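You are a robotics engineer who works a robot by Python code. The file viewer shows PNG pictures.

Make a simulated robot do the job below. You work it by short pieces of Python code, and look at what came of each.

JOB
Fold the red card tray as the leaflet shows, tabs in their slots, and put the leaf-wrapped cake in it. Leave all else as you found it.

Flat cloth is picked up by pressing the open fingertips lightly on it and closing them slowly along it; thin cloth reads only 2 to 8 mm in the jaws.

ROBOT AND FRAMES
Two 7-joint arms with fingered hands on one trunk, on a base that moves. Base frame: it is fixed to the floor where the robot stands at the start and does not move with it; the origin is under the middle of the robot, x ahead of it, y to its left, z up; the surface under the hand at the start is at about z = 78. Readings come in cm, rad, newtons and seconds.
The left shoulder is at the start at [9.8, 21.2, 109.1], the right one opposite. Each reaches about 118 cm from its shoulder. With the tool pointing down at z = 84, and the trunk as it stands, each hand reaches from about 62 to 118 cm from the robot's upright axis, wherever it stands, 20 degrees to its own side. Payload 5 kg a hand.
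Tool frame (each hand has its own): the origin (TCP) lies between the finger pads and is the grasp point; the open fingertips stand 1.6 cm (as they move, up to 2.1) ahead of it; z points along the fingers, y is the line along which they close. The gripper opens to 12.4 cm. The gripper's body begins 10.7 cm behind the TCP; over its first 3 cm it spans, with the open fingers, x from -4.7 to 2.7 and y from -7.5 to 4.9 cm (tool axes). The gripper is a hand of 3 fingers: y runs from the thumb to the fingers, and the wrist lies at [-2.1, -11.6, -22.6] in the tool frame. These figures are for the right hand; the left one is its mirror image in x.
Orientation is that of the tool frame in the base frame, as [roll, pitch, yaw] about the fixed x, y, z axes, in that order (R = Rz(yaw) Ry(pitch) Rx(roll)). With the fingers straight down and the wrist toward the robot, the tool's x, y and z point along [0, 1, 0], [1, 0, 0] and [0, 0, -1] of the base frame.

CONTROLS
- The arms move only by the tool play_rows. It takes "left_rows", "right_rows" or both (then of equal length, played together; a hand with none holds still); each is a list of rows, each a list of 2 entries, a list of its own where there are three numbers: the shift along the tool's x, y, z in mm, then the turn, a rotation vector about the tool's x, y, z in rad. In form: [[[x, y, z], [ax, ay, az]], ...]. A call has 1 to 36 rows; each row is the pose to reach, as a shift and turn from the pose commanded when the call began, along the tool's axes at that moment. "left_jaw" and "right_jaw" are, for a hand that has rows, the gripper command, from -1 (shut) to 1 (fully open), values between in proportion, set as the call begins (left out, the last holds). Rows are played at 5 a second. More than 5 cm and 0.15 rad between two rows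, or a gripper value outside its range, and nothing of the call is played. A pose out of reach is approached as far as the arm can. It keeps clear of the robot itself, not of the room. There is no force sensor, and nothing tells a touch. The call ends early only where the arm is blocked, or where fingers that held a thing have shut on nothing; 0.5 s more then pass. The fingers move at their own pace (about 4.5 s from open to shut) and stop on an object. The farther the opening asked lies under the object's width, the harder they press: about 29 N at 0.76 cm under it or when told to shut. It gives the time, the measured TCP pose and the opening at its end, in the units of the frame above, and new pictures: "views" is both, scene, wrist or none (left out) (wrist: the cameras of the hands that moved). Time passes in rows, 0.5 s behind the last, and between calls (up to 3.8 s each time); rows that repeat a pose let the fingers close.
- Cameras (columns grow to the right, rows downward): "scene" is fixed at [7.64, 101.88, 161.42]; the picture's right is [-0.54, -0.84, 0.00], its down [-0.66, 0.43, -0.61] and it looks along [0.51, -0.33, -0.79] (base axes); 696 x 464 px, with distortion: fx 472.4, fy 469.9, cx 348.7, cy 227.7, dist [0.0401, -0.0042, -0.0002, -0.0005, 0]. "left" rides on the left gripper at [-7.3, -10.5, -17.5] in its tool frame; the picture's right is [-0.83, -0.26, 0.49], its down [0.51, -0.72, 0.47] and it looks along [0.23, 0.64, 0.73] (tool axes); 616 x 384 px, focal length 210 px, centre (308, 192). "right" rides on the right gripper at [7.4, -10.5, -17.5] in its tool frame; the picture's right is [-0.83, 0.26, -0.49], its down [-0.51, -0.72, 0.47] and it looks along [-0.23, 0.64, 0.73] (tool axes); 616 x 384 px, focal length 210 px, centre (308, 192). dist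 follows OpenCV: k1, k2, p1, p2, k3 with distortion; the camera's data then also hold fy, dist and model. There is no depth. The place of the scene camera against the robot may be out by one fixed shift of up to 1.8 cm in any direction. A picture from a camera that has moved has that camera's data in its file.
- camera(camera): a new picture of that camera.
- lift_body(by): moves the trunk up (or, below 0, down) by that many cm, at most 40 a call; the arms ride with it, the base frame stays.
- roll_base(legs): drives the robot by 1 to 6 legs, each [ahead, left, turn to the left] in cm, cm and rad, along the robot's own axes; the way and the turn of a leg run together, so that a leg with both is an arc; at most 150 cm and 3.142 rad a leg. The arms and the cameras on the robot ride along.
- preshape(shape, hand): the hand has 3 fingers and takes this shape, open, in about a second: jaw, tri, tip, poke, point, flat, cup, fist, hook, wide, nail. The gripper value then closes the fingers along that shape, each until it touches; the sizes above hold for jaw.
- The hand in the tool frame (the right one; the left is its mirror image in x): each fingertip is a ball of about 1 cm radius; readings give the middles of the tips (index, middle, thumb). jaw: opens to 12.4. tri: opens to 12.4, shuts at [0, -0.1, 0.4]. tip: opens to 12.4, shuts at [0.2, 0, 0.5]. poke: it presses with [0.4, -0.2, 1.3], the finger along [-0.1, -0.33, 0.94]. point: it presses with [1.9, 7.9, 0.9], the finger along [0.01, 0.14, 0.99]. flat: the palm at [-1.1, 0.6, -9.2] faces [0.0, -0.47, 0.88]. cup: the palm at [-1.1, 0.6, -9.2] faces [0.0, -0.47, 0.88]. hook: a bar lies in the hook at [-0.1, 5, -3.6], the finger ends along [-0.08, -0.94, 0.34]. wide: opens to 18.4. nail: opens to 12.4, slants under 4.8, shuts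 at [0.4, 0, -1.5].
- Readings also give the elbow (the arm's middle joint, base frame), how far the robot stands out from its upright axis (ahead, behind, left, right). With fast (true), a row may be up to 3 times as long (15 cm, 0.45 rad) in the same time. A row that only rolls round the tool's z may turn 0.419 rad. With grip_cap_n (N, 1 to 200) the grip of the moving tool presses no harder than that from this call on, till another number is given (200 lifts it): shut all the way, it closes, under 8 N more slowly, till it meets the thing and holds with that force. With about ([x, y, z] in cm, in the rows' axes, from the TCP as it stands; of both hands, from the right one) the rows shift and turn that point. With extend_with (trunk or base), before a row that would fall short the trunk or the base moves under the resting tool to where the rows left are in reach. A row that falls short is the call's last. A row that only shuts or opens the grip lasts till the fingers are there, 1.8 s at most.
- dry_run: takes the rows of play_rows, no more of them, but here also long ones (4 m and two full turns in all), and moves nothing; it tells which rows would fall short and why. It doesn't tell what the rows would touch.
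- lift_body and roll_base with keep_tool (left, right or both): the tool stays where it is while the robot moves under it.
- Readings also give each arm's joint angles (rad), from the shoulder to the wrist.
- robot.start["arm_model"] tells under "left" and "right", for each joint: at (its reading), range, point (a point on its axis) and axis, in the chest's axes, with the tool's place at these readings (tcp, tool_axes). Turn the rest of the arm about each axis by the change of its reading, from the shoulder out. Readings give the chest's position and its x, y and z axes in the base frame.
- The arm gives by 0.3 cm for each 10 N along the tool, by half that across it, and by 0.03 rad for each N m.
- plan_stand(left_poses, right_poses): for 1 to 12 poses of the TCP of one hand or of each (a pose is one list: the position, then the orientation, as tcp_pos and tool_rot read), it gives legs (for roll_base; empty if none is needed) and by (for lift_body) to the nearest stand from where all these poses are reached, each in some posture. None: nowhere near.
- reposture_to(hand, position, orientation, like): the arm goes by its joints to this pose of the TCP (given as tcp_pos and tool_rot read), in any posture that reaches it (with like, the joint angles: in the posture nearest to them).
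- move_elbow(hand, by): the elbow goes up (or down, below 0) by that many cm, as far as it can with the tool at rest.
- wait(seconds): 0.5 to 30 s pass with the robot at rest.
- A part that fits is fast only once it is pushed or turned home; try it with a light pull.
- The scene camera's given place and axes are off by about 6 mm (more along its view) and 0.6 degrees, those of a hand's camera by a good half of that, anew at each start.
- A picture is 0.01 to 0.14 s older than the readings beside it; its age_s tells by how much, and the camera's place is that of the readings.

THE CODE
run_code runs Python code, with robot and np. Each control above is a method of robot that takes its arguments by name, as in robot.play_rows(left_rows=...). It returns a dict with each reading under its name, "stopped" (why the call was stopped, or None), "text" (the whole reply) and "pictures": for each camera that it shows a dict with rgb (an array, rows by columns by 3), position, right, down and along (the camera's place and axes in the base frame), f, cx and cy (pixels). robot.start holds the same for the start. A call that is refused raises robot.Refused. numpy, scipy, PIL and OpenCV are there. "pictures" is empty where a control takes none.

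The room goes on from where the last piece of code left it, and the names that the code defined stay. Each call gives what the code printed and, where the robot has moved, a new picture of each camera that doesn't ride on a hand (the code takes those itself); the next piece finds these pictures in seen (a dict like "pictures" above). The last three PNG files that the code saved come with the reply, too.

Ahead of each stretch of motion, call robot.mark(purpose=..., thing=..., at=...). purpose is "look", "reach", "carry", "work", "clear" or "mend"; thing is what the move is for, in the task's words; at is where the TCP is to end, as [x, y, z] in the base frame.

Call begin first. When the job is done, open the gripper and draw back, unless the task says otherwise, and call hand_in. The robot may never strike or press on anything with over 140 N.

Request:
begin()

```text
The code runs in /workdir/runs/start0.
t: 0.0
left_tcp_pos: [40.14, 54.92, 95.71]
left_tool_rot: [3.14, -0.001, 1.571]
left_gripper_width: 12.36
left_shape: jaw
left_fingertips: [[-0.89, 7.13, 0.37], [1.53, 7.13, 0.53], [0.05, -7.22, 0.21]]
left_joint angles: [-0.017, 0.962, 1.314, 2.365, 1.442, -1.667, 0.201]
left_elbow: [-4.42, 62.13, 88.89]
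right_tcp_pos: [70.69, 10.43, 94.49]
right_tool_rot: [-3.141, 0.0, 1.571]
right_gripper_width: 12.35
right_shape: jaw
right_fingertips: [[0.92, 7.15, 0.43], [-1.6, 7.16, 0.49], [0.0, -7.22, 0.15]]
right_joint angles: [1.819, 0.223, -0.981, 1.943, 0.635, -2.011, 1.176]
right_elbow: [54.69, -28.99, 93.26]
trunk travel left (down, up): [-28.0, 28.4]
robot x, y, heading: [0.09, 0.36, 0.006]
stands out: [80.1, 29.7, 70.4, 37.1]
chest position: [8.13, 0.09, 110.3]
chest axes: [[0.8096, 0.0, -0.587], [0.0, 1.0, 0.0], [0.587, 0.0, 0.8096]]
at 0 s; pictures: scene
```

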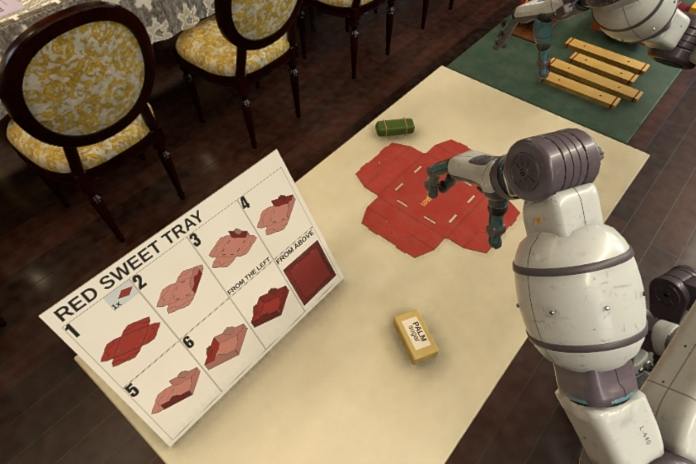

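```python
from PIL import Image
import cv2
print(robot.start.keys())
print(robot.start['arm_model'])
s=robot.camera(camera='scene'); print(s.keys())
ps=s['pictures']['scene']; print({k:v for k,v in ps.items() if k!='rgb'})
def crop(p,box,sc,name):
    im=Image.fromarray(p['rgb'] if isinstance(p,dict) else p).crop(box); im=im.resize((int(im.width*sc),int(im.height*sc)),Image.LANCZOS); im.save(name)
crop(ps,(30,140,360,450),4,'leaf.png')
l=robot.camera(camera='left')['pictures']['left']; r=robot.camera(camera='right')['pictures']['right']
crop(l,(0,0,616,384),2,'l.png');crop(r,(0,0,616,384),2,'r.png')
```

```text
dict_keys(['stopped', 'text', 't', 'left_tcp_pos', 'left_tool_rot', 'left_gripper_width', 'left_shape', 'left_fingertips', 'left_joint angles', 'left_elbow', 'right_tcp_pos', 'right_tool_rot', 'right_gripper_width', 'right_shape', 'right_fingertips', 'right_joint angles', 'right_elbow', 'trunk travel left (down, up)', 'robot x, y, heading', 'stands out', 'chest position', 'chest axes', 'pictures', 'arm_model'])
{'left': {'at': [-0.01763, 0.96203, 1.31441, 2.3651, 1.44217, -1.66679, 0.20001], 'range': [[-1.15192, 2.96706], [-0.40143, 2.56563], [-2.56563, 2.56563], [0.03491, 2.51327], [-2.86234, 2.86234], [-2.00713, 2.00713], [-3.00197, 3.00197]], 'point': [[2.0, 12.8, 0.0], [2.0, 21.17, 0.0], [1.86, 32.95, -8.21], [2.48, 62.4, -24.52], [5.89, 63.09, -10.36], [11.74, 57.16, 18.49], [17.0, 57.16, 16.87]], 'axis': [[0.0, -1.0, 0.0], [0.9998, 0.0, -0.0176], [0.0101, -0.8203, 0.5718], [0.9635, -0.1451, -0.2251], [-0.1947, 0.1975, -0.9608], [-0.0587, -0.9801, -0.1896], [-0.956, 0.0005, 0.2935]], 'slides': [False, False, False, False, False, False, False], 'tcp': [34.35, 55.02, 7.02], 'tool_axes': [[0.0004, 1.0, -0.0003], [0.8097, -0.0001, 0.5868], [0.5868, -0.0005, -0.8097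]]}, 'right': {'at': [1.81916, 0.2241, -0.9807, 1.94308, 0.63547, -2.0101, 1.17618], 'range': [[-1.15192, 2.96706], [-0.40143, 2.56563], [-2.56563, 2.56563], [0.03491, 2.51327], [-2.86234, 2.86234], [-2.00713, 2.00713], [-3.00197, 3.00197]], 'point': [[2.0, -12.79, 0.0], [2.0, -21.17, 0.0], [15.56, -24.36, 3.44], [47.36, -28.9, 13.56], [46.28, -16.78, 21.59], [37.14, 8.31, 35.33], [42.4, 8.31, 33.72]], 'axis': [[0.0, -1.0, 0.0], [0.2458, 0.0, -0.9693], [0.9451, -0.2223, 0.2396], [-0.3241, -0.5425, 0.775], [-0.3044, 0.8355, 0.4575], [0.2708, -0.3846, 0.8825], [0.956, 0.0, -0.2933]], 'slides': [False, False, False, False, False, False, False], 'tcp': [59.75, 10.45, 23.87], 'tool_axes': [[0.0001, 1.0, 0.0001], [0.8096, -0.0001, 0.587], [0.587, 0.0, -0.8096]]}}
dict_keys(['stopped', 'text', 'taken', 'pictures'])
{'position': array([  7.64, 101.88, 161.42]), 'right': array([-0.5448, -0.8386,  0.    ]), 'down': array([-0.6643,  0.4316, -0.6103]), 'along': array([ 0.5118, -0.3325, -0.7922]), 'f': 472.4, 'cx': 348.7, 'cy': 227.7, 'fy': 469.9, 'dist': array([ 0.0401, -0.0042, -0.0002, -0.0005,  0.    ]), 'model': 'radial', 'age_s': 0.072}
at 0 s; pictures: leaf.png, l.png, r.png
```

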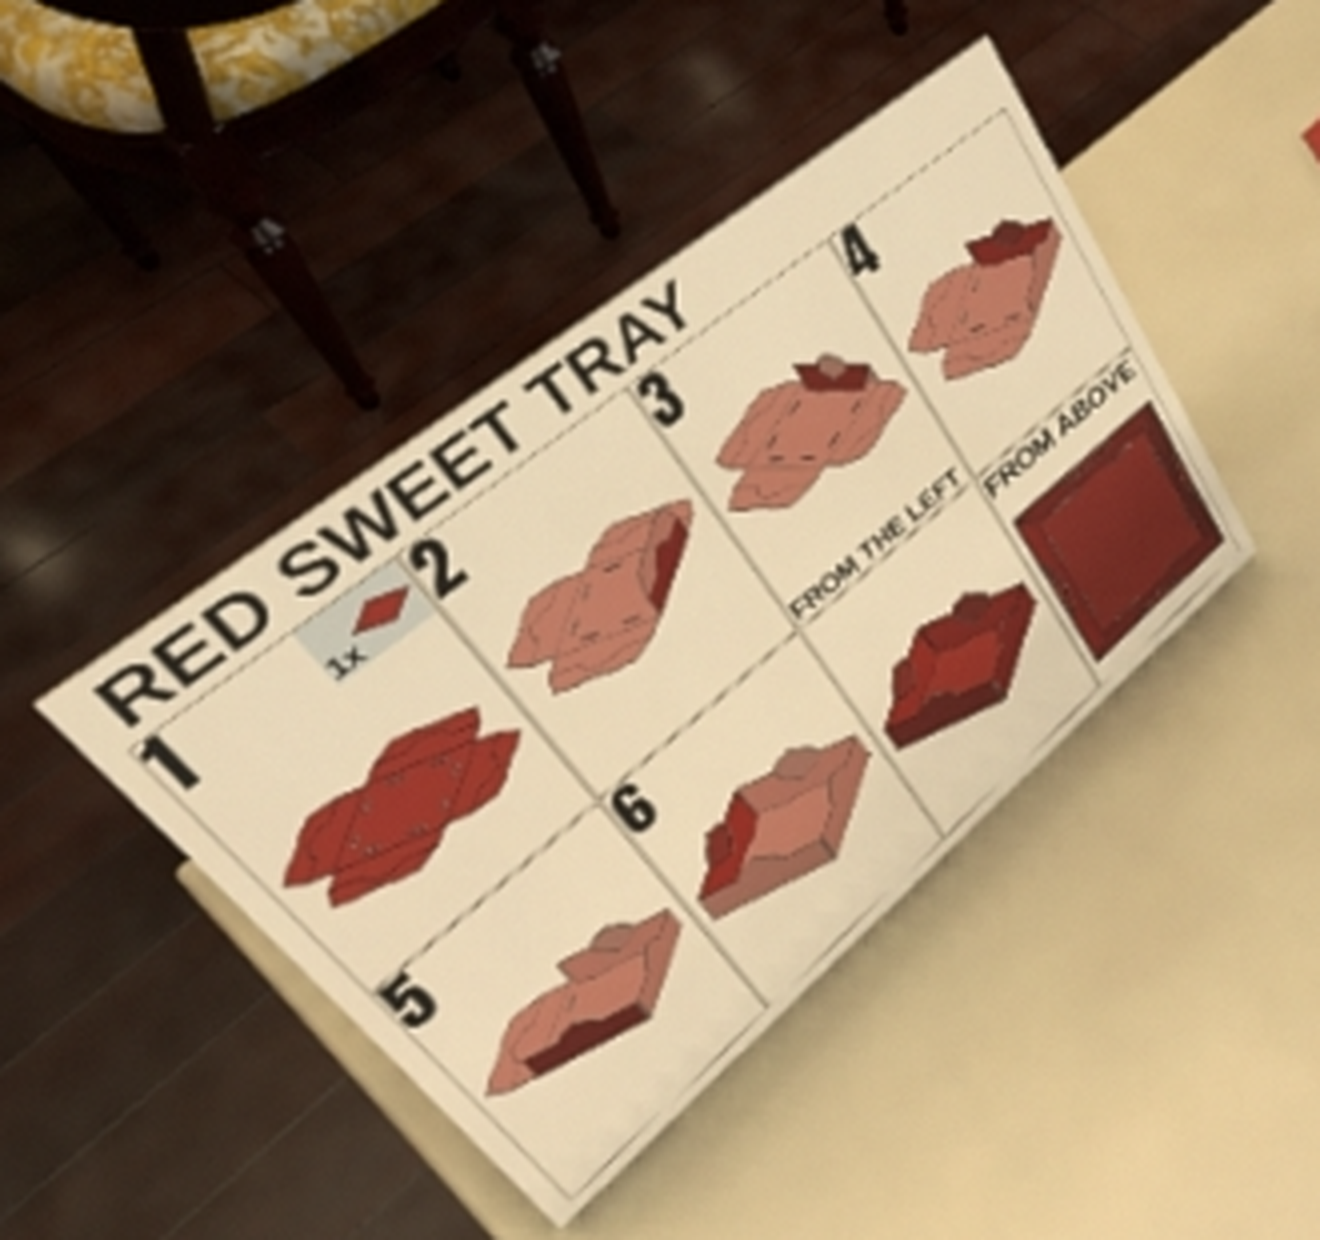

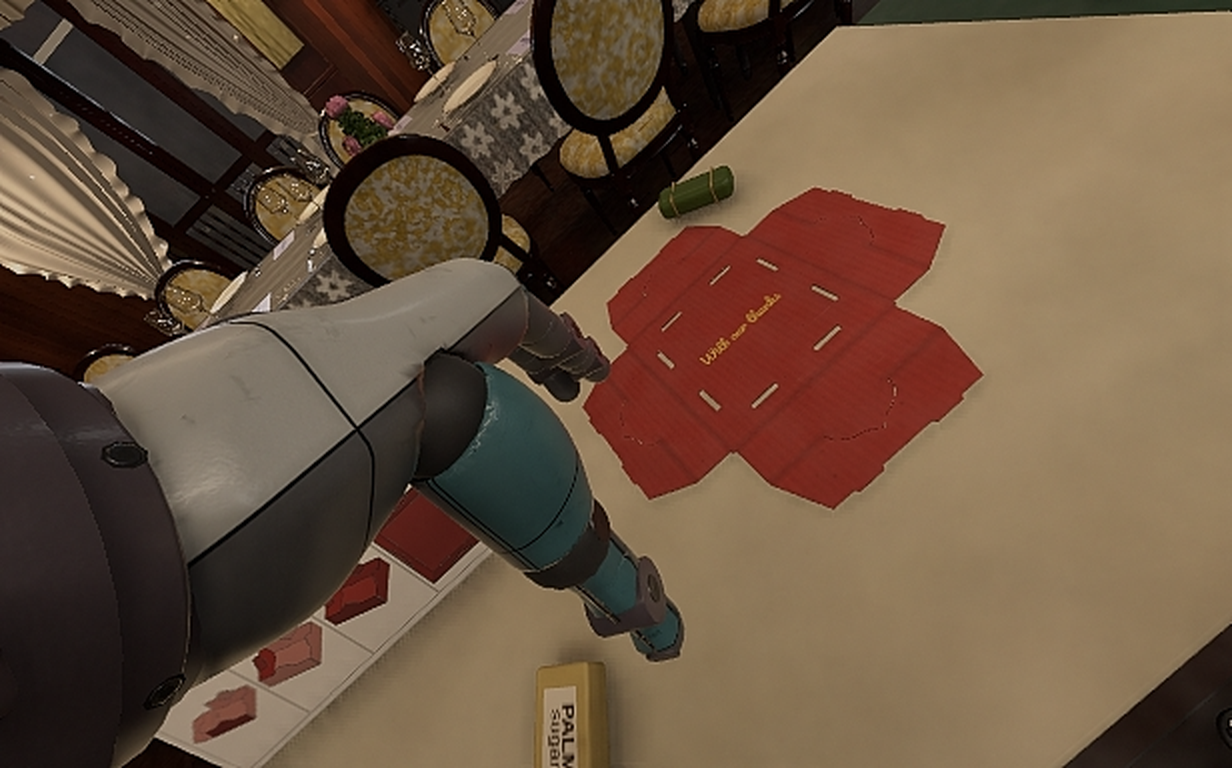

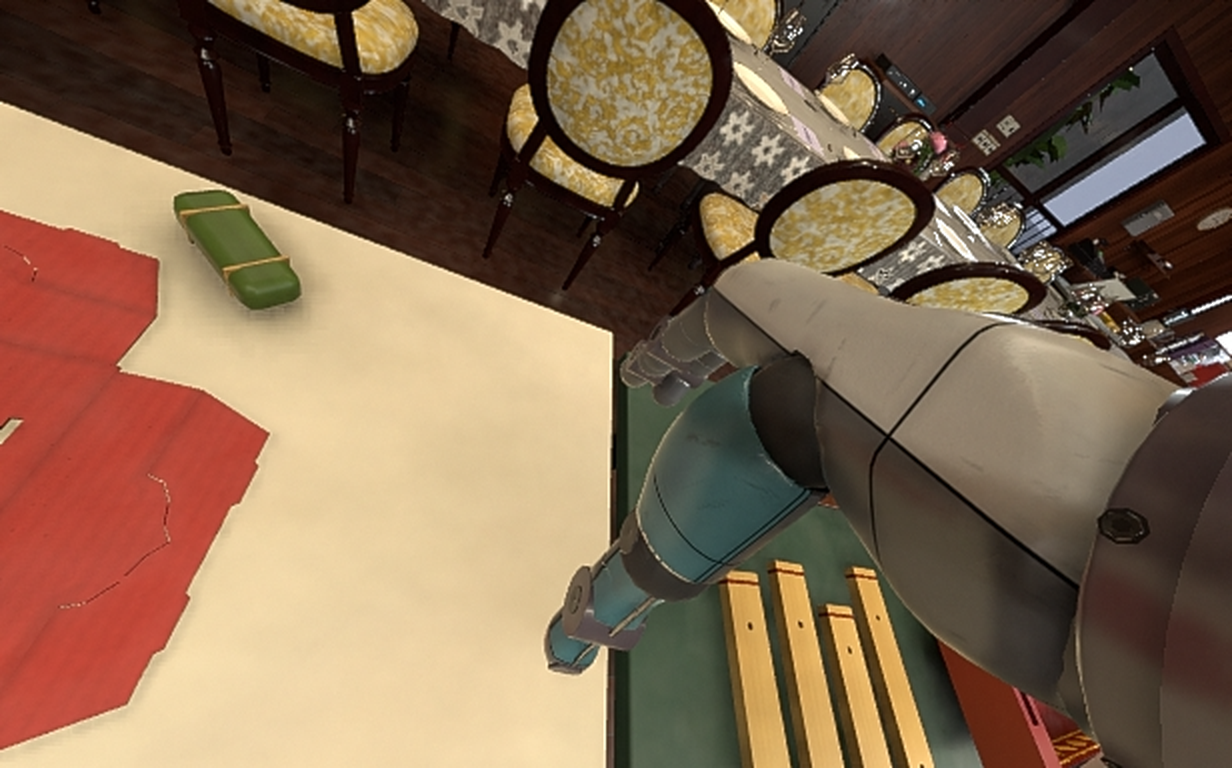

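```python
def grab(cam,n=1):
    ps=[robot.camera(camera=cam)['pictures'][cam] for _ in range(n)]
    p=dict(ps[-1]); p['rgb']=np.mean([q['rgb'].astype(float) for q in ps],0).round().astype(np.uint8); return p
S0=grab('scene',8);L0=grab('left',8);R0=grab('right',8)
src=np.float32([[30+35/4,140+705/4],[30+987/4,140+36/4],[30+1256/4,140+550/4],[30+562/4,140+1227/4]])-0.5
W,H=1800,1100
M=cv2.getPerspectiveTransform(src,np.float32([[0,0],[W,0],[W,H],[0,H]]))
leaf=cv2.warpPerspective(S0['rgb'],M,(W,H),flags=cv2.INTER_LANCZOS4)
Image.fromarray(leaf).save('leaf.png')
def proj(p,P):
    P=np.asarray(P,float); d=P-p['position']
    z=d@p['along']; x=d@p['right']/z; y=d@p['down']/z
    if 'dist' in p:
        k1,k2,p1,p2,k3=p['dist']; r2=x*x+y*y; g=1+k1*r2+k2*r2*r2+k3*r2**3
        x,y=x*g+2*p1*x*y+p2*(r2+2*x*x), y*g+p1*(r2+2*y*y)+2*p2*x*y
    return np.stack([p['f']*x+p['cx'],p.get('fy',p['f'])*y+p['cy']],-1)
def ray(p,uv):
    x=(uv[0]-p['cx'])/p['f']; y=(uv[1]-p['cy'])/p.get('fy',p['f'])
    if 'dist' in p:
        K=np.array([[p['f'],0,p['cx']],[0,p['fy'],p['cy']],[0,0,1]])
        x,y=cv2.undistortPoints(np.array([[uv]],float),K,np.array(p['dist']))[0,0]
    d=p['along']+x*p['right']+y*p['down']; return d/np.linalg.norm(d)
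def hit(p,uv,z=78):
    d=ray(p,uv); return p['position']+d*(z-p['position'][2])/d[2]
def tri(obs):
    A=np.zeros((3,3));b=np.zeros(3)
    for p,uv in obs:
        d=ray(p,uv);Q=np.eye(3)-np.outer(d,d);A+=Q;b+=Q@p['position']
    X=np.linalg.solve(A,b); return X,[np.round(proj(p,X)-uv,1) for p,uv in obs]
def top(p,x0,x1,y0,y1,z=78,sc=20,grid=5):
    xs=x1-(np.arange(int((x1-x0)*sc)))/sc; ys=y1-(np.arange(int((y1-y0)*sc)))/sc
    X,Y=np.meshgrid(xs,ys,indexing='ij'); uv=proj(p,np.stack([X,Y,np.full_like(X,z)],-1)).astype(np.float32)
    im=cv2.remap(p['rgb'],uv[...,0],uv[...,1],cv2.INTER_CUBIC).copy()
    if grid:
        for x in range(int(np.ceil(x0/grid))*grid,int(x1)+1,grid):
            cv2.putText(im,str(x),(2,int((x1-x)*sc)),0,0.5,(0,0,255),1)
            for y in range(int(np.ceil(y0/grid))*grid,int(y1)+1,grid):
                cv2.drawMarker(im,(int((y1-y)*sc),int((x1-x)*sc)),(0,0,255),0,6,1)
        for y in range(int(np.ceil(y0/grid))*grid,int(y1)+1,grid): cv2.putText(im,str(y),(int((y1-y)*sc),14),0,0.5,(0,0,255),1)
    return im
Image.fromarray(top(L0,25,85,5,65)).save('l.png')
Image.fromarray(top(S0,5,100,-10,120,sc=10,grid=10)).save('s.png')
print({k:v for k,v in L0.items() if k!='rgb'})
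```

```text
{'position': array([ 29.5 ,  47.65, 113.09]), 'right': array([-0.2619, -0.8299, -0.4925]), 'down': array([-0.721 ,  0.5075, -0.4718]), 'along': array([ 0.6415,  0.2315, -0.7313]), 'f': 209.9, 'cx': 308.0, 'cy': 192.0, 'age_s': 0.041}
at 0 s; pictures: leaf.png, l.png, s.png
```

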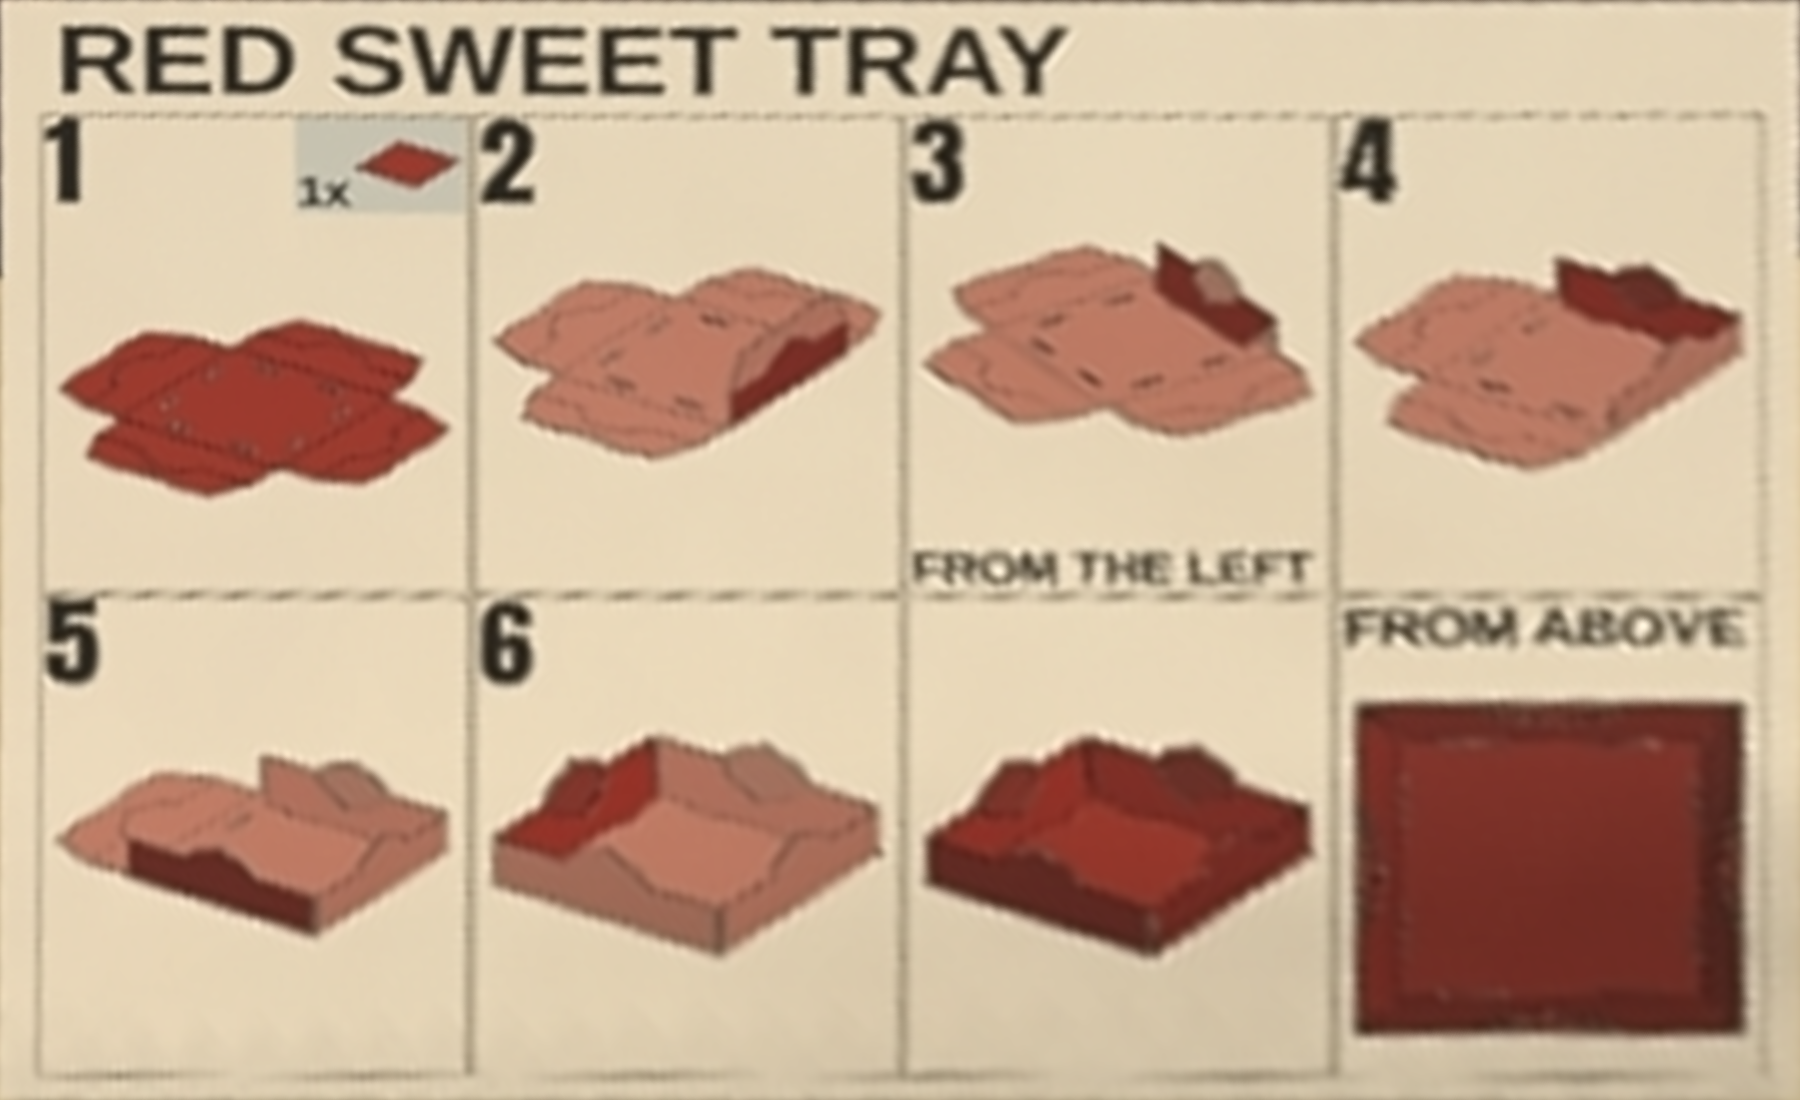

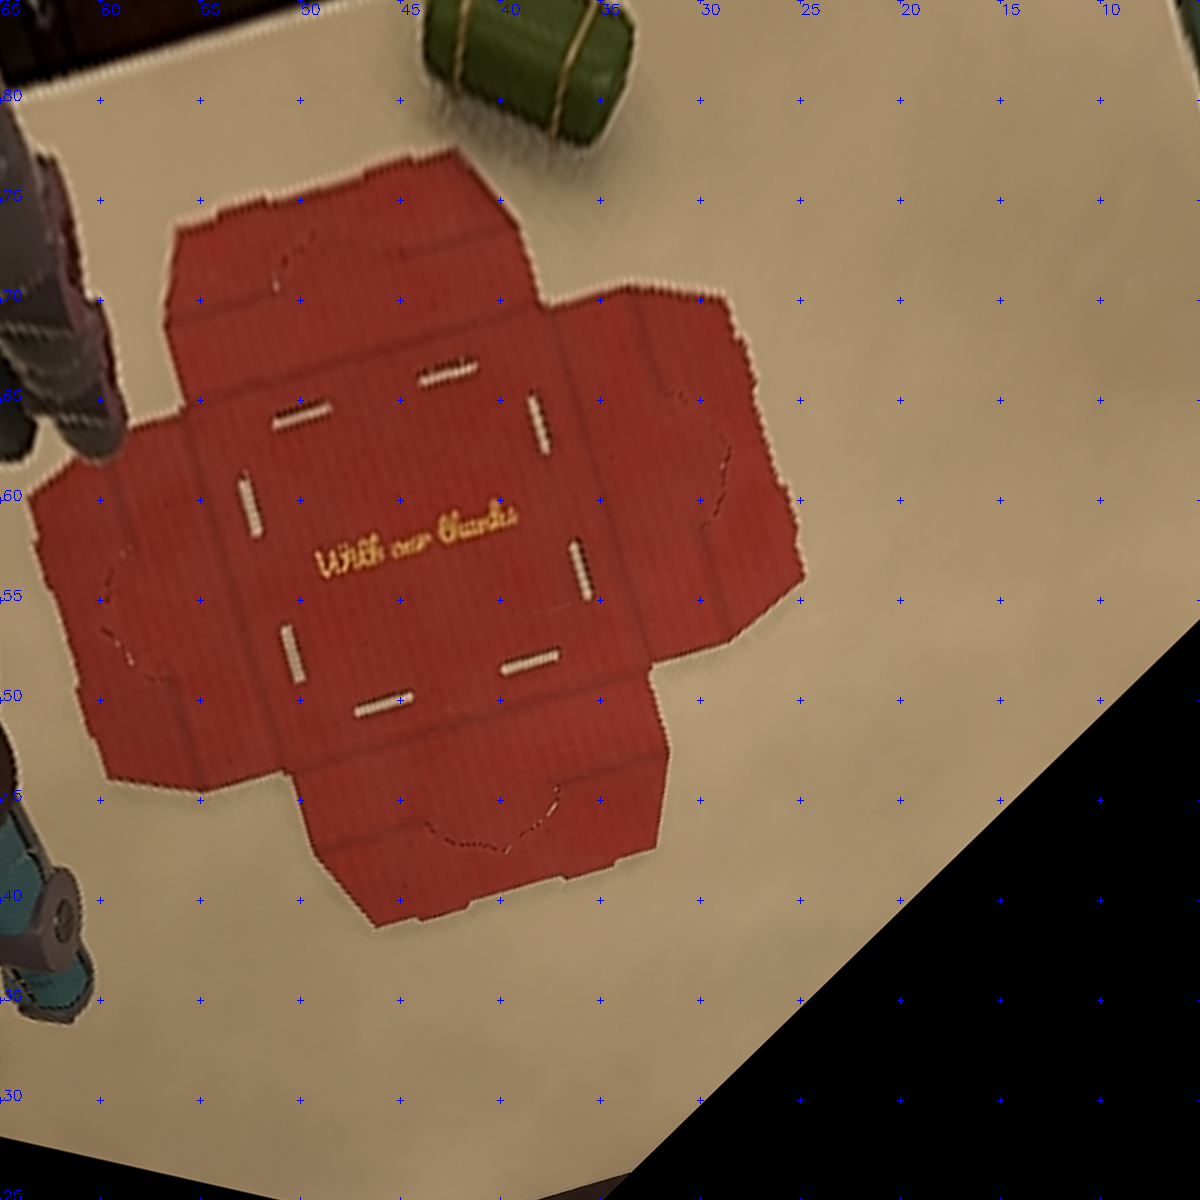

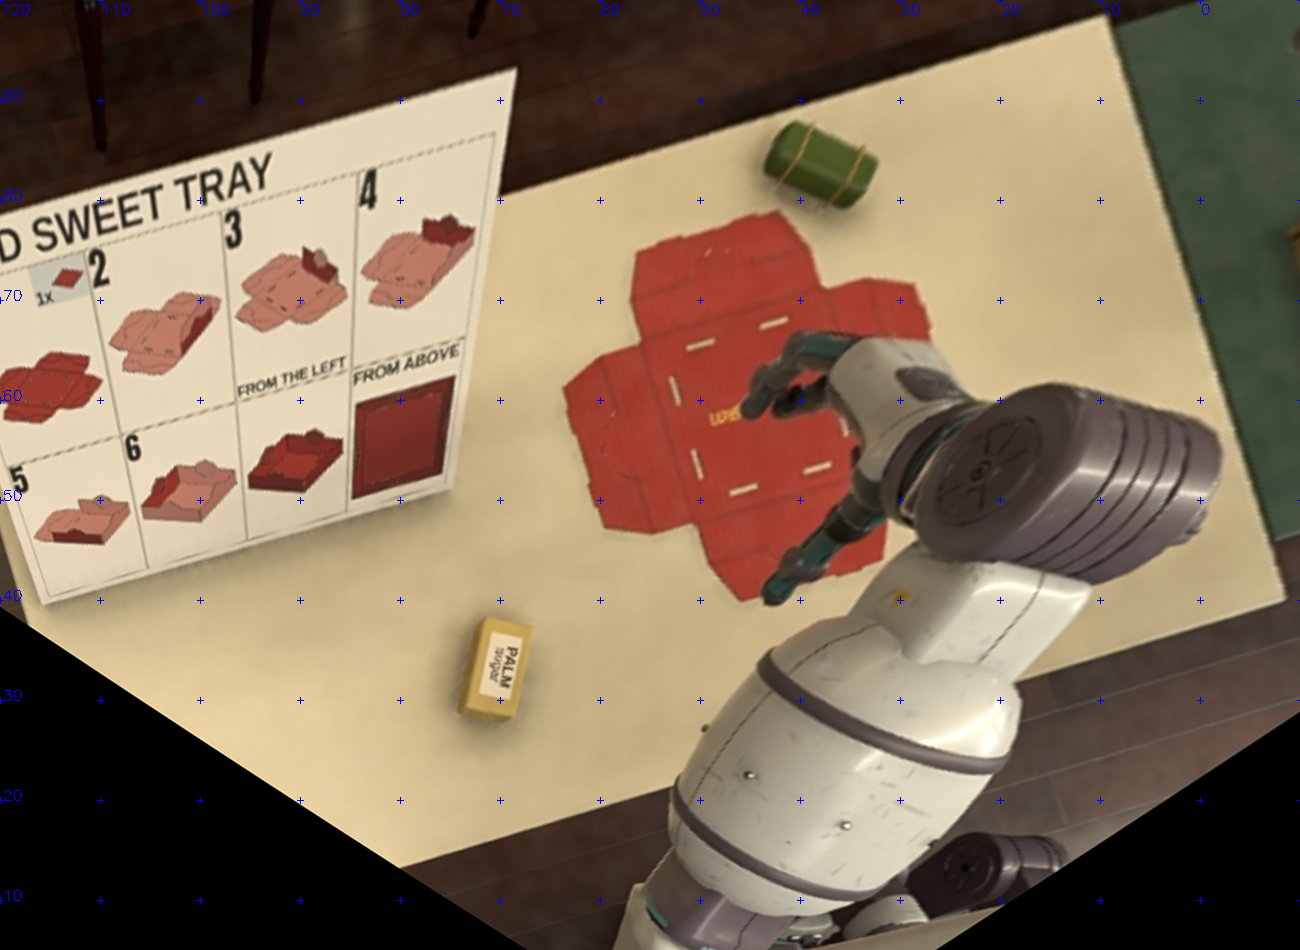

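```python
crop(L0,(280,75,510,270),6,'l.png');crop(R0,(0,85,170,384),5,'r.png');crop(S0,(345,110,530,270),7,'s.png')
print({k:v for k,v in R0.items() if k!='rgb'})
```

```text
{'position': array([ 60.11,  17.9 , 112.01]), 'right': array([ 0.2627, -0.8298,  0.4924]), 'down': array([-0.7206, -0.5081, -0.4717]), 'along': array([ 0.6416, -0.2309, -0.7314]), 'f': 209.9, 'cx': 308.0, 'cy': 192.0, 'age_s': 0.042}
at 0 s; pictures: l.png, r.png, s.png
```

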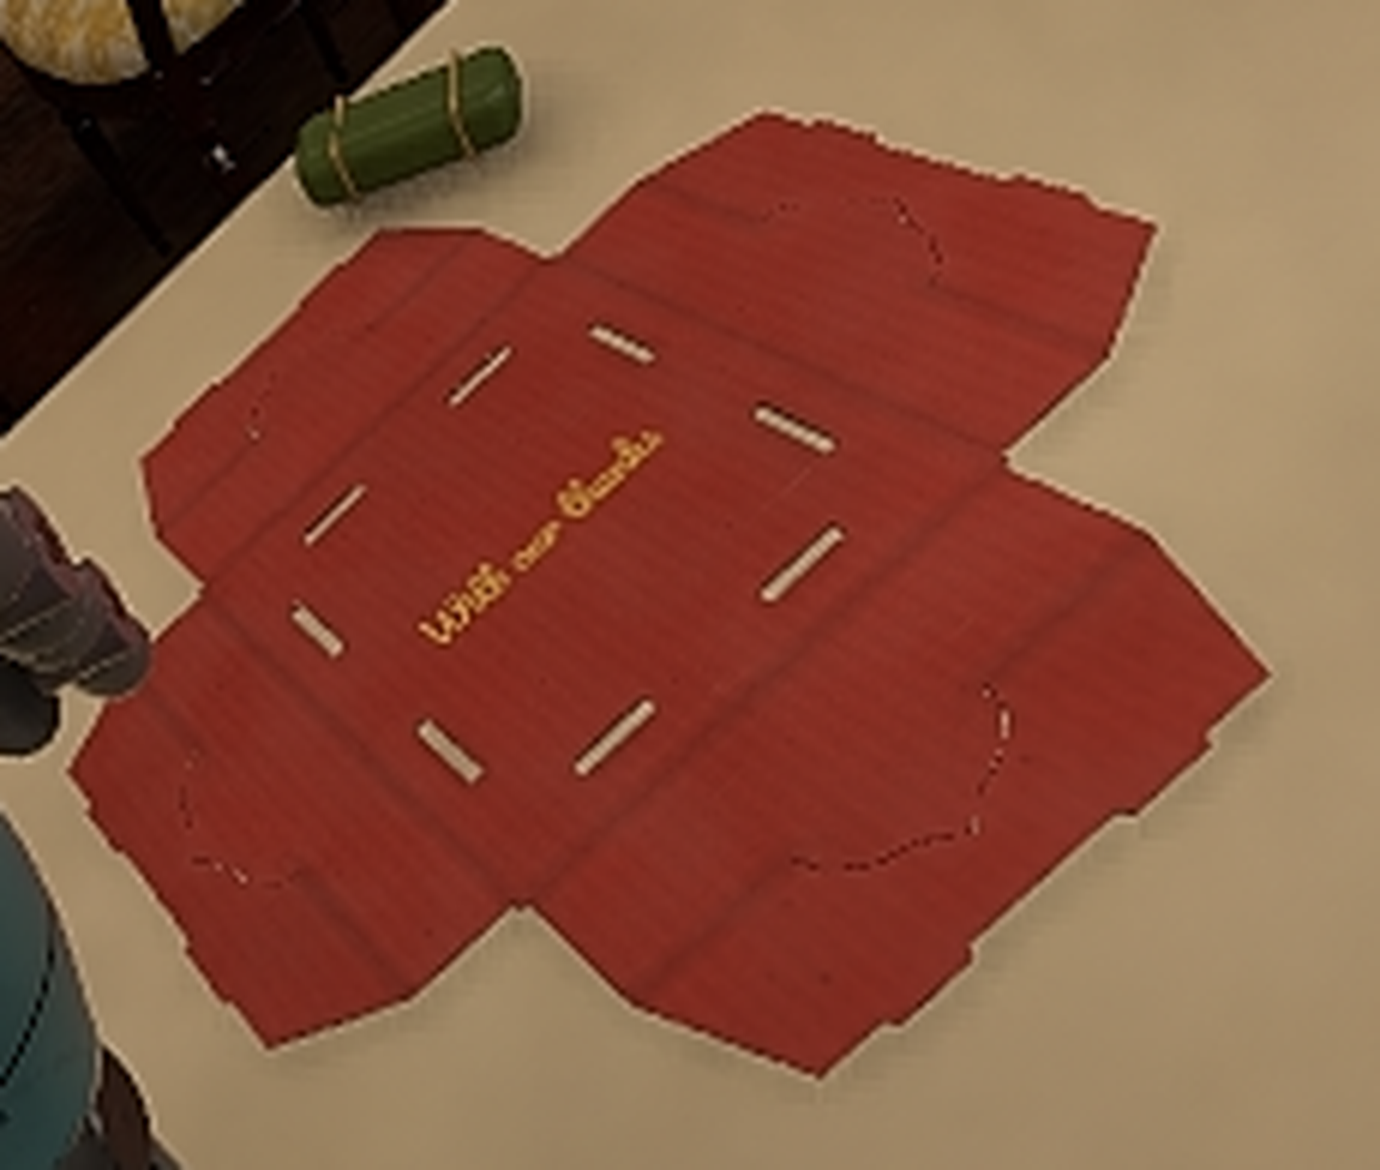

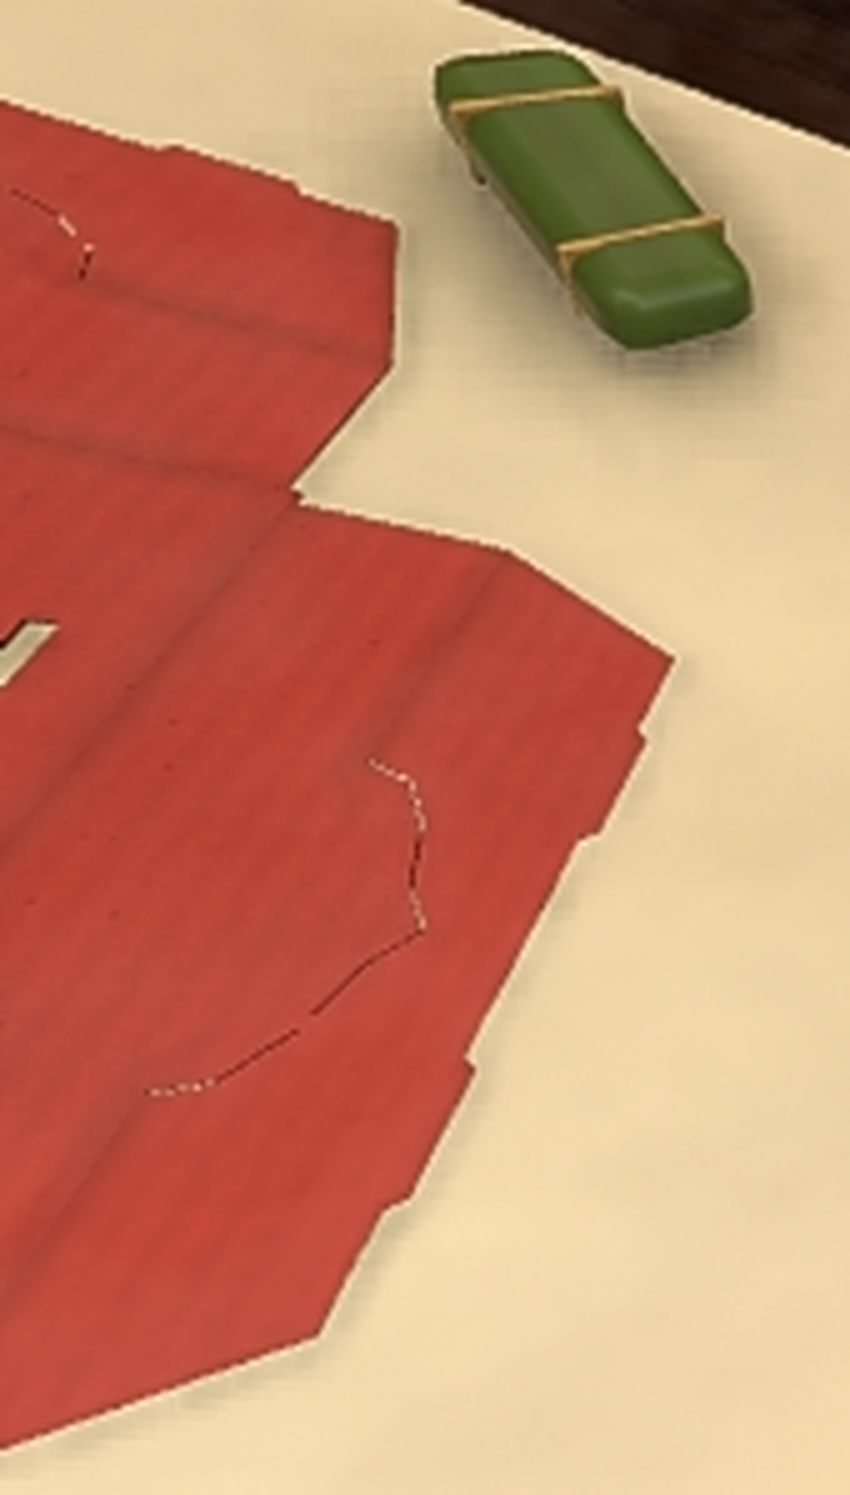

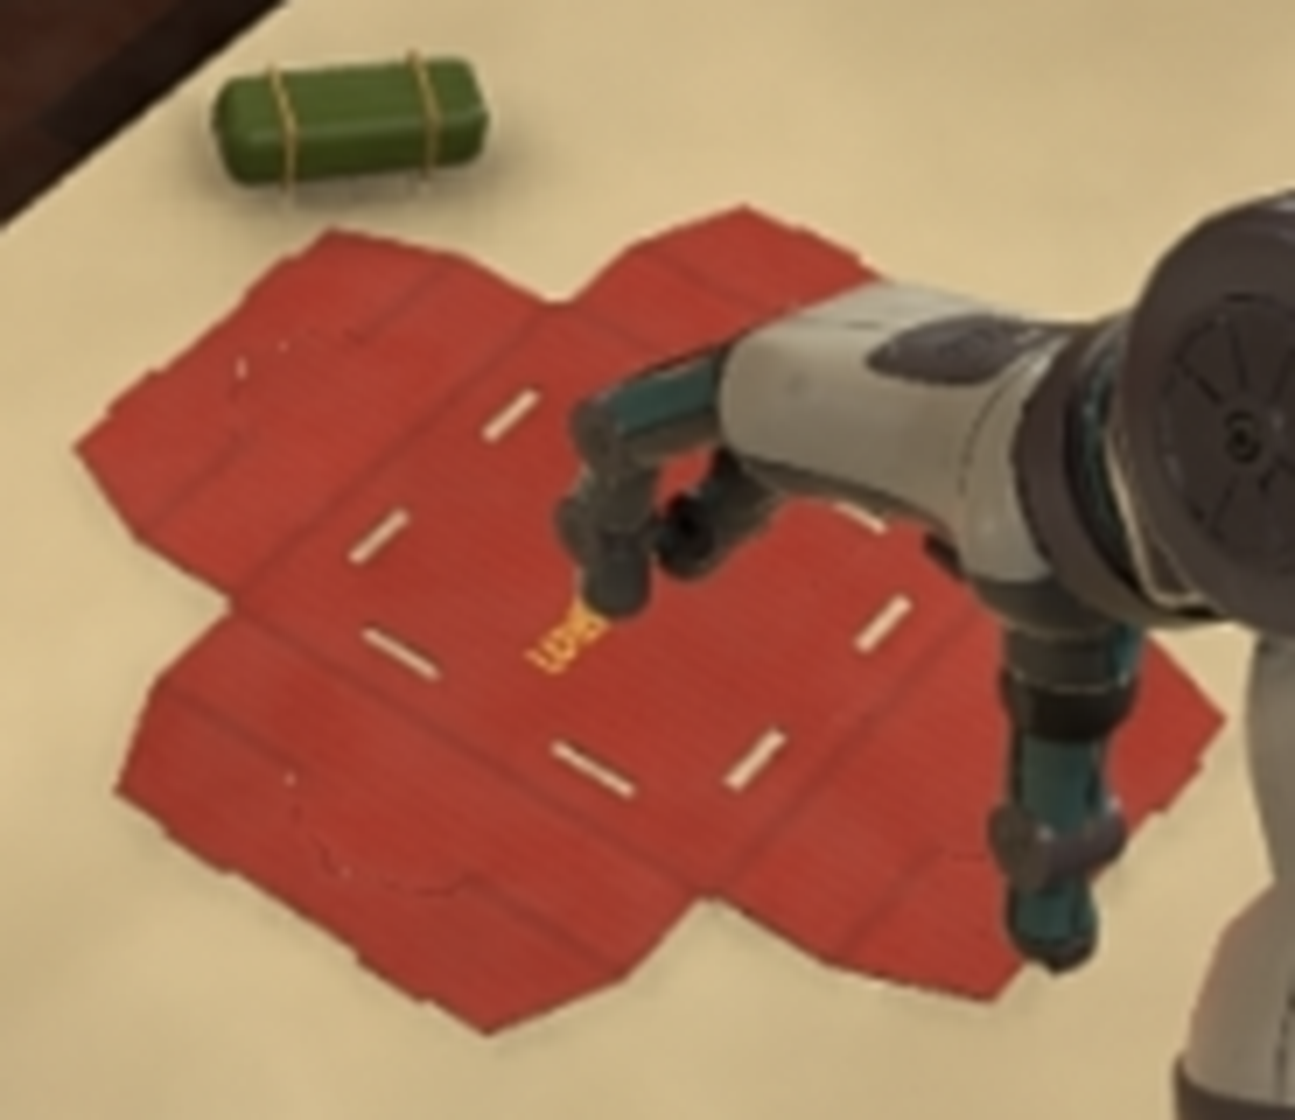

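```python
from scipy.optimize import least_squares
from scipy.spatial.transform import Rotation as Rot
FA={'F':0,'L':np.pi/2,'N':np.pi,'R':-np.pi/2}
def axes(yaw,f):
    a=yaw+FA[f]; return np.array([np.cos(a),np.sin(a),0]),np.array([-np.sin(a),np.cos(a),0])
Z=np.array([0,0,1.])
# (flap,kind,side): side +1 = along t (F:left, L:near, N:right, R:far)
oL={('R','b',1):(553,258),('R','b',-1):(1005,458),('L','b',1):(520,908),('L','b',-1):(202,590),
('R','w',1):(640,181),('R','t',1):(765,111),('R','t',-1):(1158,226),('R','w',-1):(1110,354),
('N','w',1):(1148,531),('N','t',1):(1272,674),('N','t',-1):(820,1079),('N','w',-1):(633,1004),
('L','w',1):(410,998),('L','t',1):(270,1049),('L','t',-1):(67,771),
('F','w',1):(157,537),('F','t',1):(141,459),('F','t',-1):(382,230),('F','w',-1):(478,229),
('R','s',1):(622,343),('R','s',-1):(795,429),('N','s',1):(803,564),('N','s',-1):(615,738),('L','s',1):(449,751),('L','s',-1):(317,631),('F','s',1):(335,514),('F','s',-1):(480,376)}
oR={('R','b',1):(300,494),('R','w',1):(511,550),('R','t',1):(675,658),('R','t',-1):(319,1334),('F','t',-1):(398,223),('F','w',-1):(392,367)}
oS={('R','b',1):(560,302),('L','b',-1):(229,603),('L','b',1):(708,897),('R','w',1):(632,246),('R','t',1):(745,205),('N','t',1):(1226,718),('N','t',-1):(993,1001),('N','w',-1):(830,963),
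('L','w',1):(625,977),('L','t',1):(488,1035),('L','t',-1):(114,792),('L','w',-1):(156,682),('F','w',1):(137,539),('F','t',1):(74,446),('F','t',-1):(332,229),('F','w',-1):(462,255),
('F','s',1):(378,536),('F','s',-1):(511,415),('L','s',-1):(400,653),('L','s',1):(593,769),('N','s',-1):(755,760),('N','s',1):(883,622)}
def topx(o,org,sc): return {k:np.array(org)+np.array(v)/sc for k,v in o.items()}
obs=[(L0,topx(oL,(280,75),6),.3,.005),(R0,topx(oR,(0,85),5),.3,.005),(S0,topx(oS,(345,110),7),1.2,.01)]
def adj(p,d):
    q=dict(p);R=Rot.from_rotvec(d[3:]).as_matrix();q['position']=p['position']+d[:3]
    for k in('right','down','along'):q[k]=R@p[k]
    return q
def pt(x,key):
    f,k,s=key;n,t=axes(x[3],f);c=x[:3];h=x[4] if f in'FN' else x[5];ht=x[5] if f in 'FN' else x[4]
    w,l,g,kk,sd,st=x[6:12];i='RFNL'.index(f);a,b=x[12+2*i:14+2*i]
    if k=='b':return c+h*n+s*ht*t
    if k=='s':return c+(h-sd)*n+s*st*t-0.07*Z
    P=c+h*n+w*(np.cos(a)*n+np.sin(a)*Z)
    if k=='w':return P+s*(ht-g)*t
    return P+l*(np.cos(a+b)*n+np.sin(a+b)*Z)+s*(ht-kk)*t
def res(x):
    r=[]
    for j,(p,o,sp,sr) in enumerate(obs):
        d=x[20+6*j:26+6*j];q=adj(p,d)
        for k,uv in o.items(): r+=list((proj(q,pt(x,k))-uv)/0.35)
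        r+=list(d[:3]/sp)+list(d[3:]/sr)
    return np.array(r)
x0=np.r_[58,44,78.2,.27,9.3,9.3,4,4.4,.1,2,2,3.7,np.zeros(8),np.zeros(18)]
F=least_squares(res,x0);sd=np.sqrt(np.diag(np.linalg.inv(F.jac.T@F.jac)))
np.set_printoptions(precision=3,suppress=True,linewidth=150)
print(F.x[:12],sd[:12]);print(np.degrees(F.x[12:20]),np.degrees(sd[12:20]));print(F.x[20:].reshape(3,6),np.std(F.fun))
for f in 'RFNL':print(f,pt(F.x,(f,'w',1)),pt(F.x,(f,'t',1)),pt(F.x,(f,'t',-1)))
crop(leaf,(470,200,1340,520),2,'leaf.png')
```

```text
[57.909 44.3   78.268  0.281  9.442  9.445  4.216  4.395  0.25   2.19   1.949  3.805] [0.27  0.248 0.384 0.003 0.084 0.083 0.043 0.045 0.023 0.03  0.032 0.039]
[-0.48   0.819 -0.935  2.286  0.536 -1.157 -0.447  0.244] [0.813 1.512 0.811 1.473 1.124 2.126 1.179 2.258]
[[-0.039  0.011  0.151  0.001 -0.002  0.002]
 [ 0.109  0.03  -0.11  -0.001  0.    -0.003]
 [-1.112 -0.653 -0.662  0.005 -0.006 -0.004]] 0.430797295767873
R [70.525 33.72  78.232] [69.879 28.959 78.258] [55.943 24.942 78.258]
F [68.485 56.919 78.199] [73.244 56.272 78.302] [77.264 42.33  78.302]
N [47.333 31.682 78.307] [42.572 32.329 78.259] [38.553 46.271 78.259]
L [45.293 54.881 78.235] [45.939 59.641 78.219] [59.875 63.659 78.219]
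at 0 s; pictures: leaf.png
```

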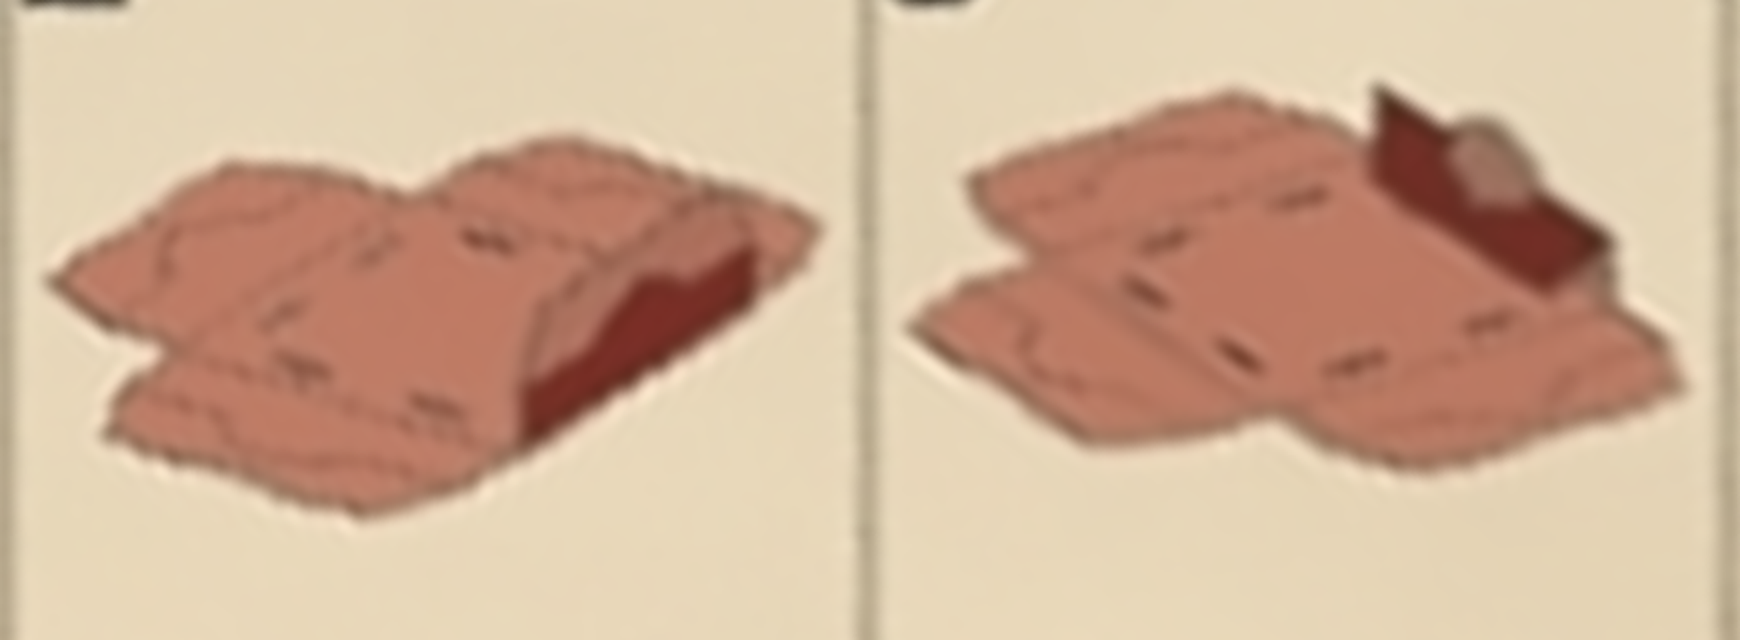

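```python
from scipy.spatial.transform import Slerp
fit0=F.x.copy();C=fit0[:3].copy();C[2]=0;YAW=fit0[3]
dS=fit0[32:38].copy()
eF,eL=axes(YAW,'F')
last=robot.start
def meas(h,r=None):
    r=r or last;return np.array(r[h+'_tcp_pos'],float),Rot.from_euler('xyz',r[h+'_tool_rot']).as_matrix()
cmd={h:meas(h) for h in('left','right')}
def ori(ydir,tilt=0,roll=0):
    # z down, y along ydir; tilt>0 swings the fingers toward +y; roll>0 swings them toward +x (degrees)
    y=np.array(ydir,float);y/=np.linalg.norm(y);z=-Z;R=np.c_[np.cross(y,z),y,z]
    return R@Rot.from_rotvec([0,np.radians(roll),0]).as_matrix()@Rot.from_rotvec([-np.radians(tilt),0,0]).as_matrix()
def torows(h,poses):
    p0,R0_=cmd[h];return [[(R0_.T@(p-p0)*10).tolist(),Rot.from_matrix(R0_.T@R).as_rotvec().tolist()] for p,R in poses]
def path(h,goal,via=(),n=None,step=3.0,rstep=0.11,start=None,rfrac=1.0):
    p0,Ra=start or cmd[h];p1,Rb=goal;P=np.array([p0,*via,p1],float)
    def bez(t):
        Q=P.copy()
        while len(Q)>1:Q=Q[:-1]*(1-t)+Q[1:]*t
        return Q[0]
    tt=np.linspace(0,1,200);B=np.array([bez(t) for t in tt]);s=np.r_[0,np.cumsum(np.linalg.norm(np.diff(B,axis=0),axis=1))]+tt*1e-6
    ang=Rot.from_matrix(Ra.T@Rb).magnitude()/rfrac
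    n=n or max(2,int(np.ceil(1.25*max(s[-1]/step,ang/rstep))))
    sl=Slerp([0,1],Rot.from_matrix([Ra,Rb]));out=[]
    for i in range(1,n+1):
        t=i/n;k=.2;e=(t*t/(2*k) if t<k else (t-k/2 if t<1-k else 1-k-(1-t)**2/(2*k)))/(1-k)
        out.append((bez(np.interp(e*s[-1],s,tt)),sl(min(1,e/rfrac)).as_matrix()))
    return out
def dry(**kw):
    r=robot.dry_run(**{h+'_rows':torows(h,p) for h,p in kw.items()});print(r['text']);return r
log=[]
def report(hs=('left','right')):
    for h in hs:
        p,R=meas(h);print(h,'tcp',p,'err',p-cmd[h][0],'rot',Rot.from_matrix(R@cmd[h][1].T).as_rotvec(),'w',last[h+'_gripper_width'],'tips',last[h+'_fingertips'],'elbow',last[h+'_elbow'])
def play(left=None,right=None,quiet=False,**kw):
    global last
    d={h:list(p) for h,p in(('left',left),('right',right)) if p}
    n=max(len(p) for p in d.values())
    for h in d:d[h]+=[d[h][-1]]*(n-len(d[h]))
    last=robot.play_rows(**{h+'_rows':torows(h,p) for h,p in d.items()},**kw);log.append(last)
    for h in d:cmd[h]=d[h][-1]
    if last['stopped'] or 'short' in last['text']:print('STOPPED',last['text'])
    if not quiet:report(d.keys())
    return last
AM=robot.start['arm_model']
def fk(h,q,r=None):
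    r=r or last;m=AM[h];R=np.eye(3);t=np.zeros(3);pts=[]
    for i in range(7):
        p=np.array(m['point'][i]);Ri=Rot.from_rotvec(np.array(m['axis'][i])*(q[i]-m['at'][i])).as_matrix()
        pts.append(R@p+t);t=R@(p-Ri@p)+t;R=R@Ri
    Rc=np.array(r['chest axes']).T;pc=np.array(r['chest position'])
    return pc+Rc@(R@np.array(m['tcp'])+t),Rc@R@np.array(m['tool_axes']).T,np.array([pc+Rc@p for p in pts])
for h in cmd:print(fk(h,last[h+'_joint angles']))
def W(f,l,z):return C+f*eF+l*eL+z*Z
gR=(W(0,-18.5,81),ori(eL,10));gL=(W(0,5.5,82),ori(eF,0,-20))
r=dry(right=path('right',gR,n=20),left=path('left',gL,n=20));print(r.keys())
Sa=adj(S0,dS)
print('leaflet',[hit(Sa,u+.5) for u in src[2:]])
crop(S0,(480,0,696,130),5,'s.png')
```

```text
(array([40.069, 55.107, 95.822]), array([[-0.001,  1.   , -0.   ],
       [ 1.   ,  0.001, -0.001],
       [-0.001, -0.   , -1.   ]]), array([[  9.749,  12.89 , 109.126],
       [  9.749,  21.26 , 109.126],
       [  4.821,  33.04 , 102.558],
       [ -4.243,  62.489,  88.982],
       [  6.828,  63.18 ,  98.447],
       [ 28.493,  57.253, 118.378],
       [ 31.801,  57.253, 113.979]]))
(array([70.481, 10.585, 94.54 ]), array([[-0.   ,  1.   , -0.   ],
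       [ 1.   ,  0.   , -0.001],
       [-0.001, -0.   , -1.   ]]), array([[  9.749, -12.7  , 109.126],
       [  9.749, -21.08 , 109.126],
       [ 22.749, -24.255, 103.948],
       [ 54.438, -28.757,  93.467],
       [ 58.266, -16.634, 100.602],
       [ 58.909,   8.455, 117.094],
       [ 62.222,   8.453, 112.702]]))
every row is in reach
left fingertips at the last pose, as now bent (base frame): [[63.4, 50.7, 82.0], [62.9, 52.9, 81.0], [49.4, 47.6, 81.9]]
right fingertips at the last pose, as now bent (base frame): [[60.1, 33.1, 81.8], [62.5, 33.9, 81.8], [64.9, 19.8, 79.6]]
dict_keys(['stopped', 'text', 'every row is in reach', 'left fingertips at the last pose, as now bent (base frame)', 'right fingertips at the last pose, as now bent (base frame)', 'pictures'])
leaflet [array([50.166, 74.562, 78.   ]), array([ 38.742, 115.31 ,  78.   ])]
at 0 s; pictures: scene, s.png
```

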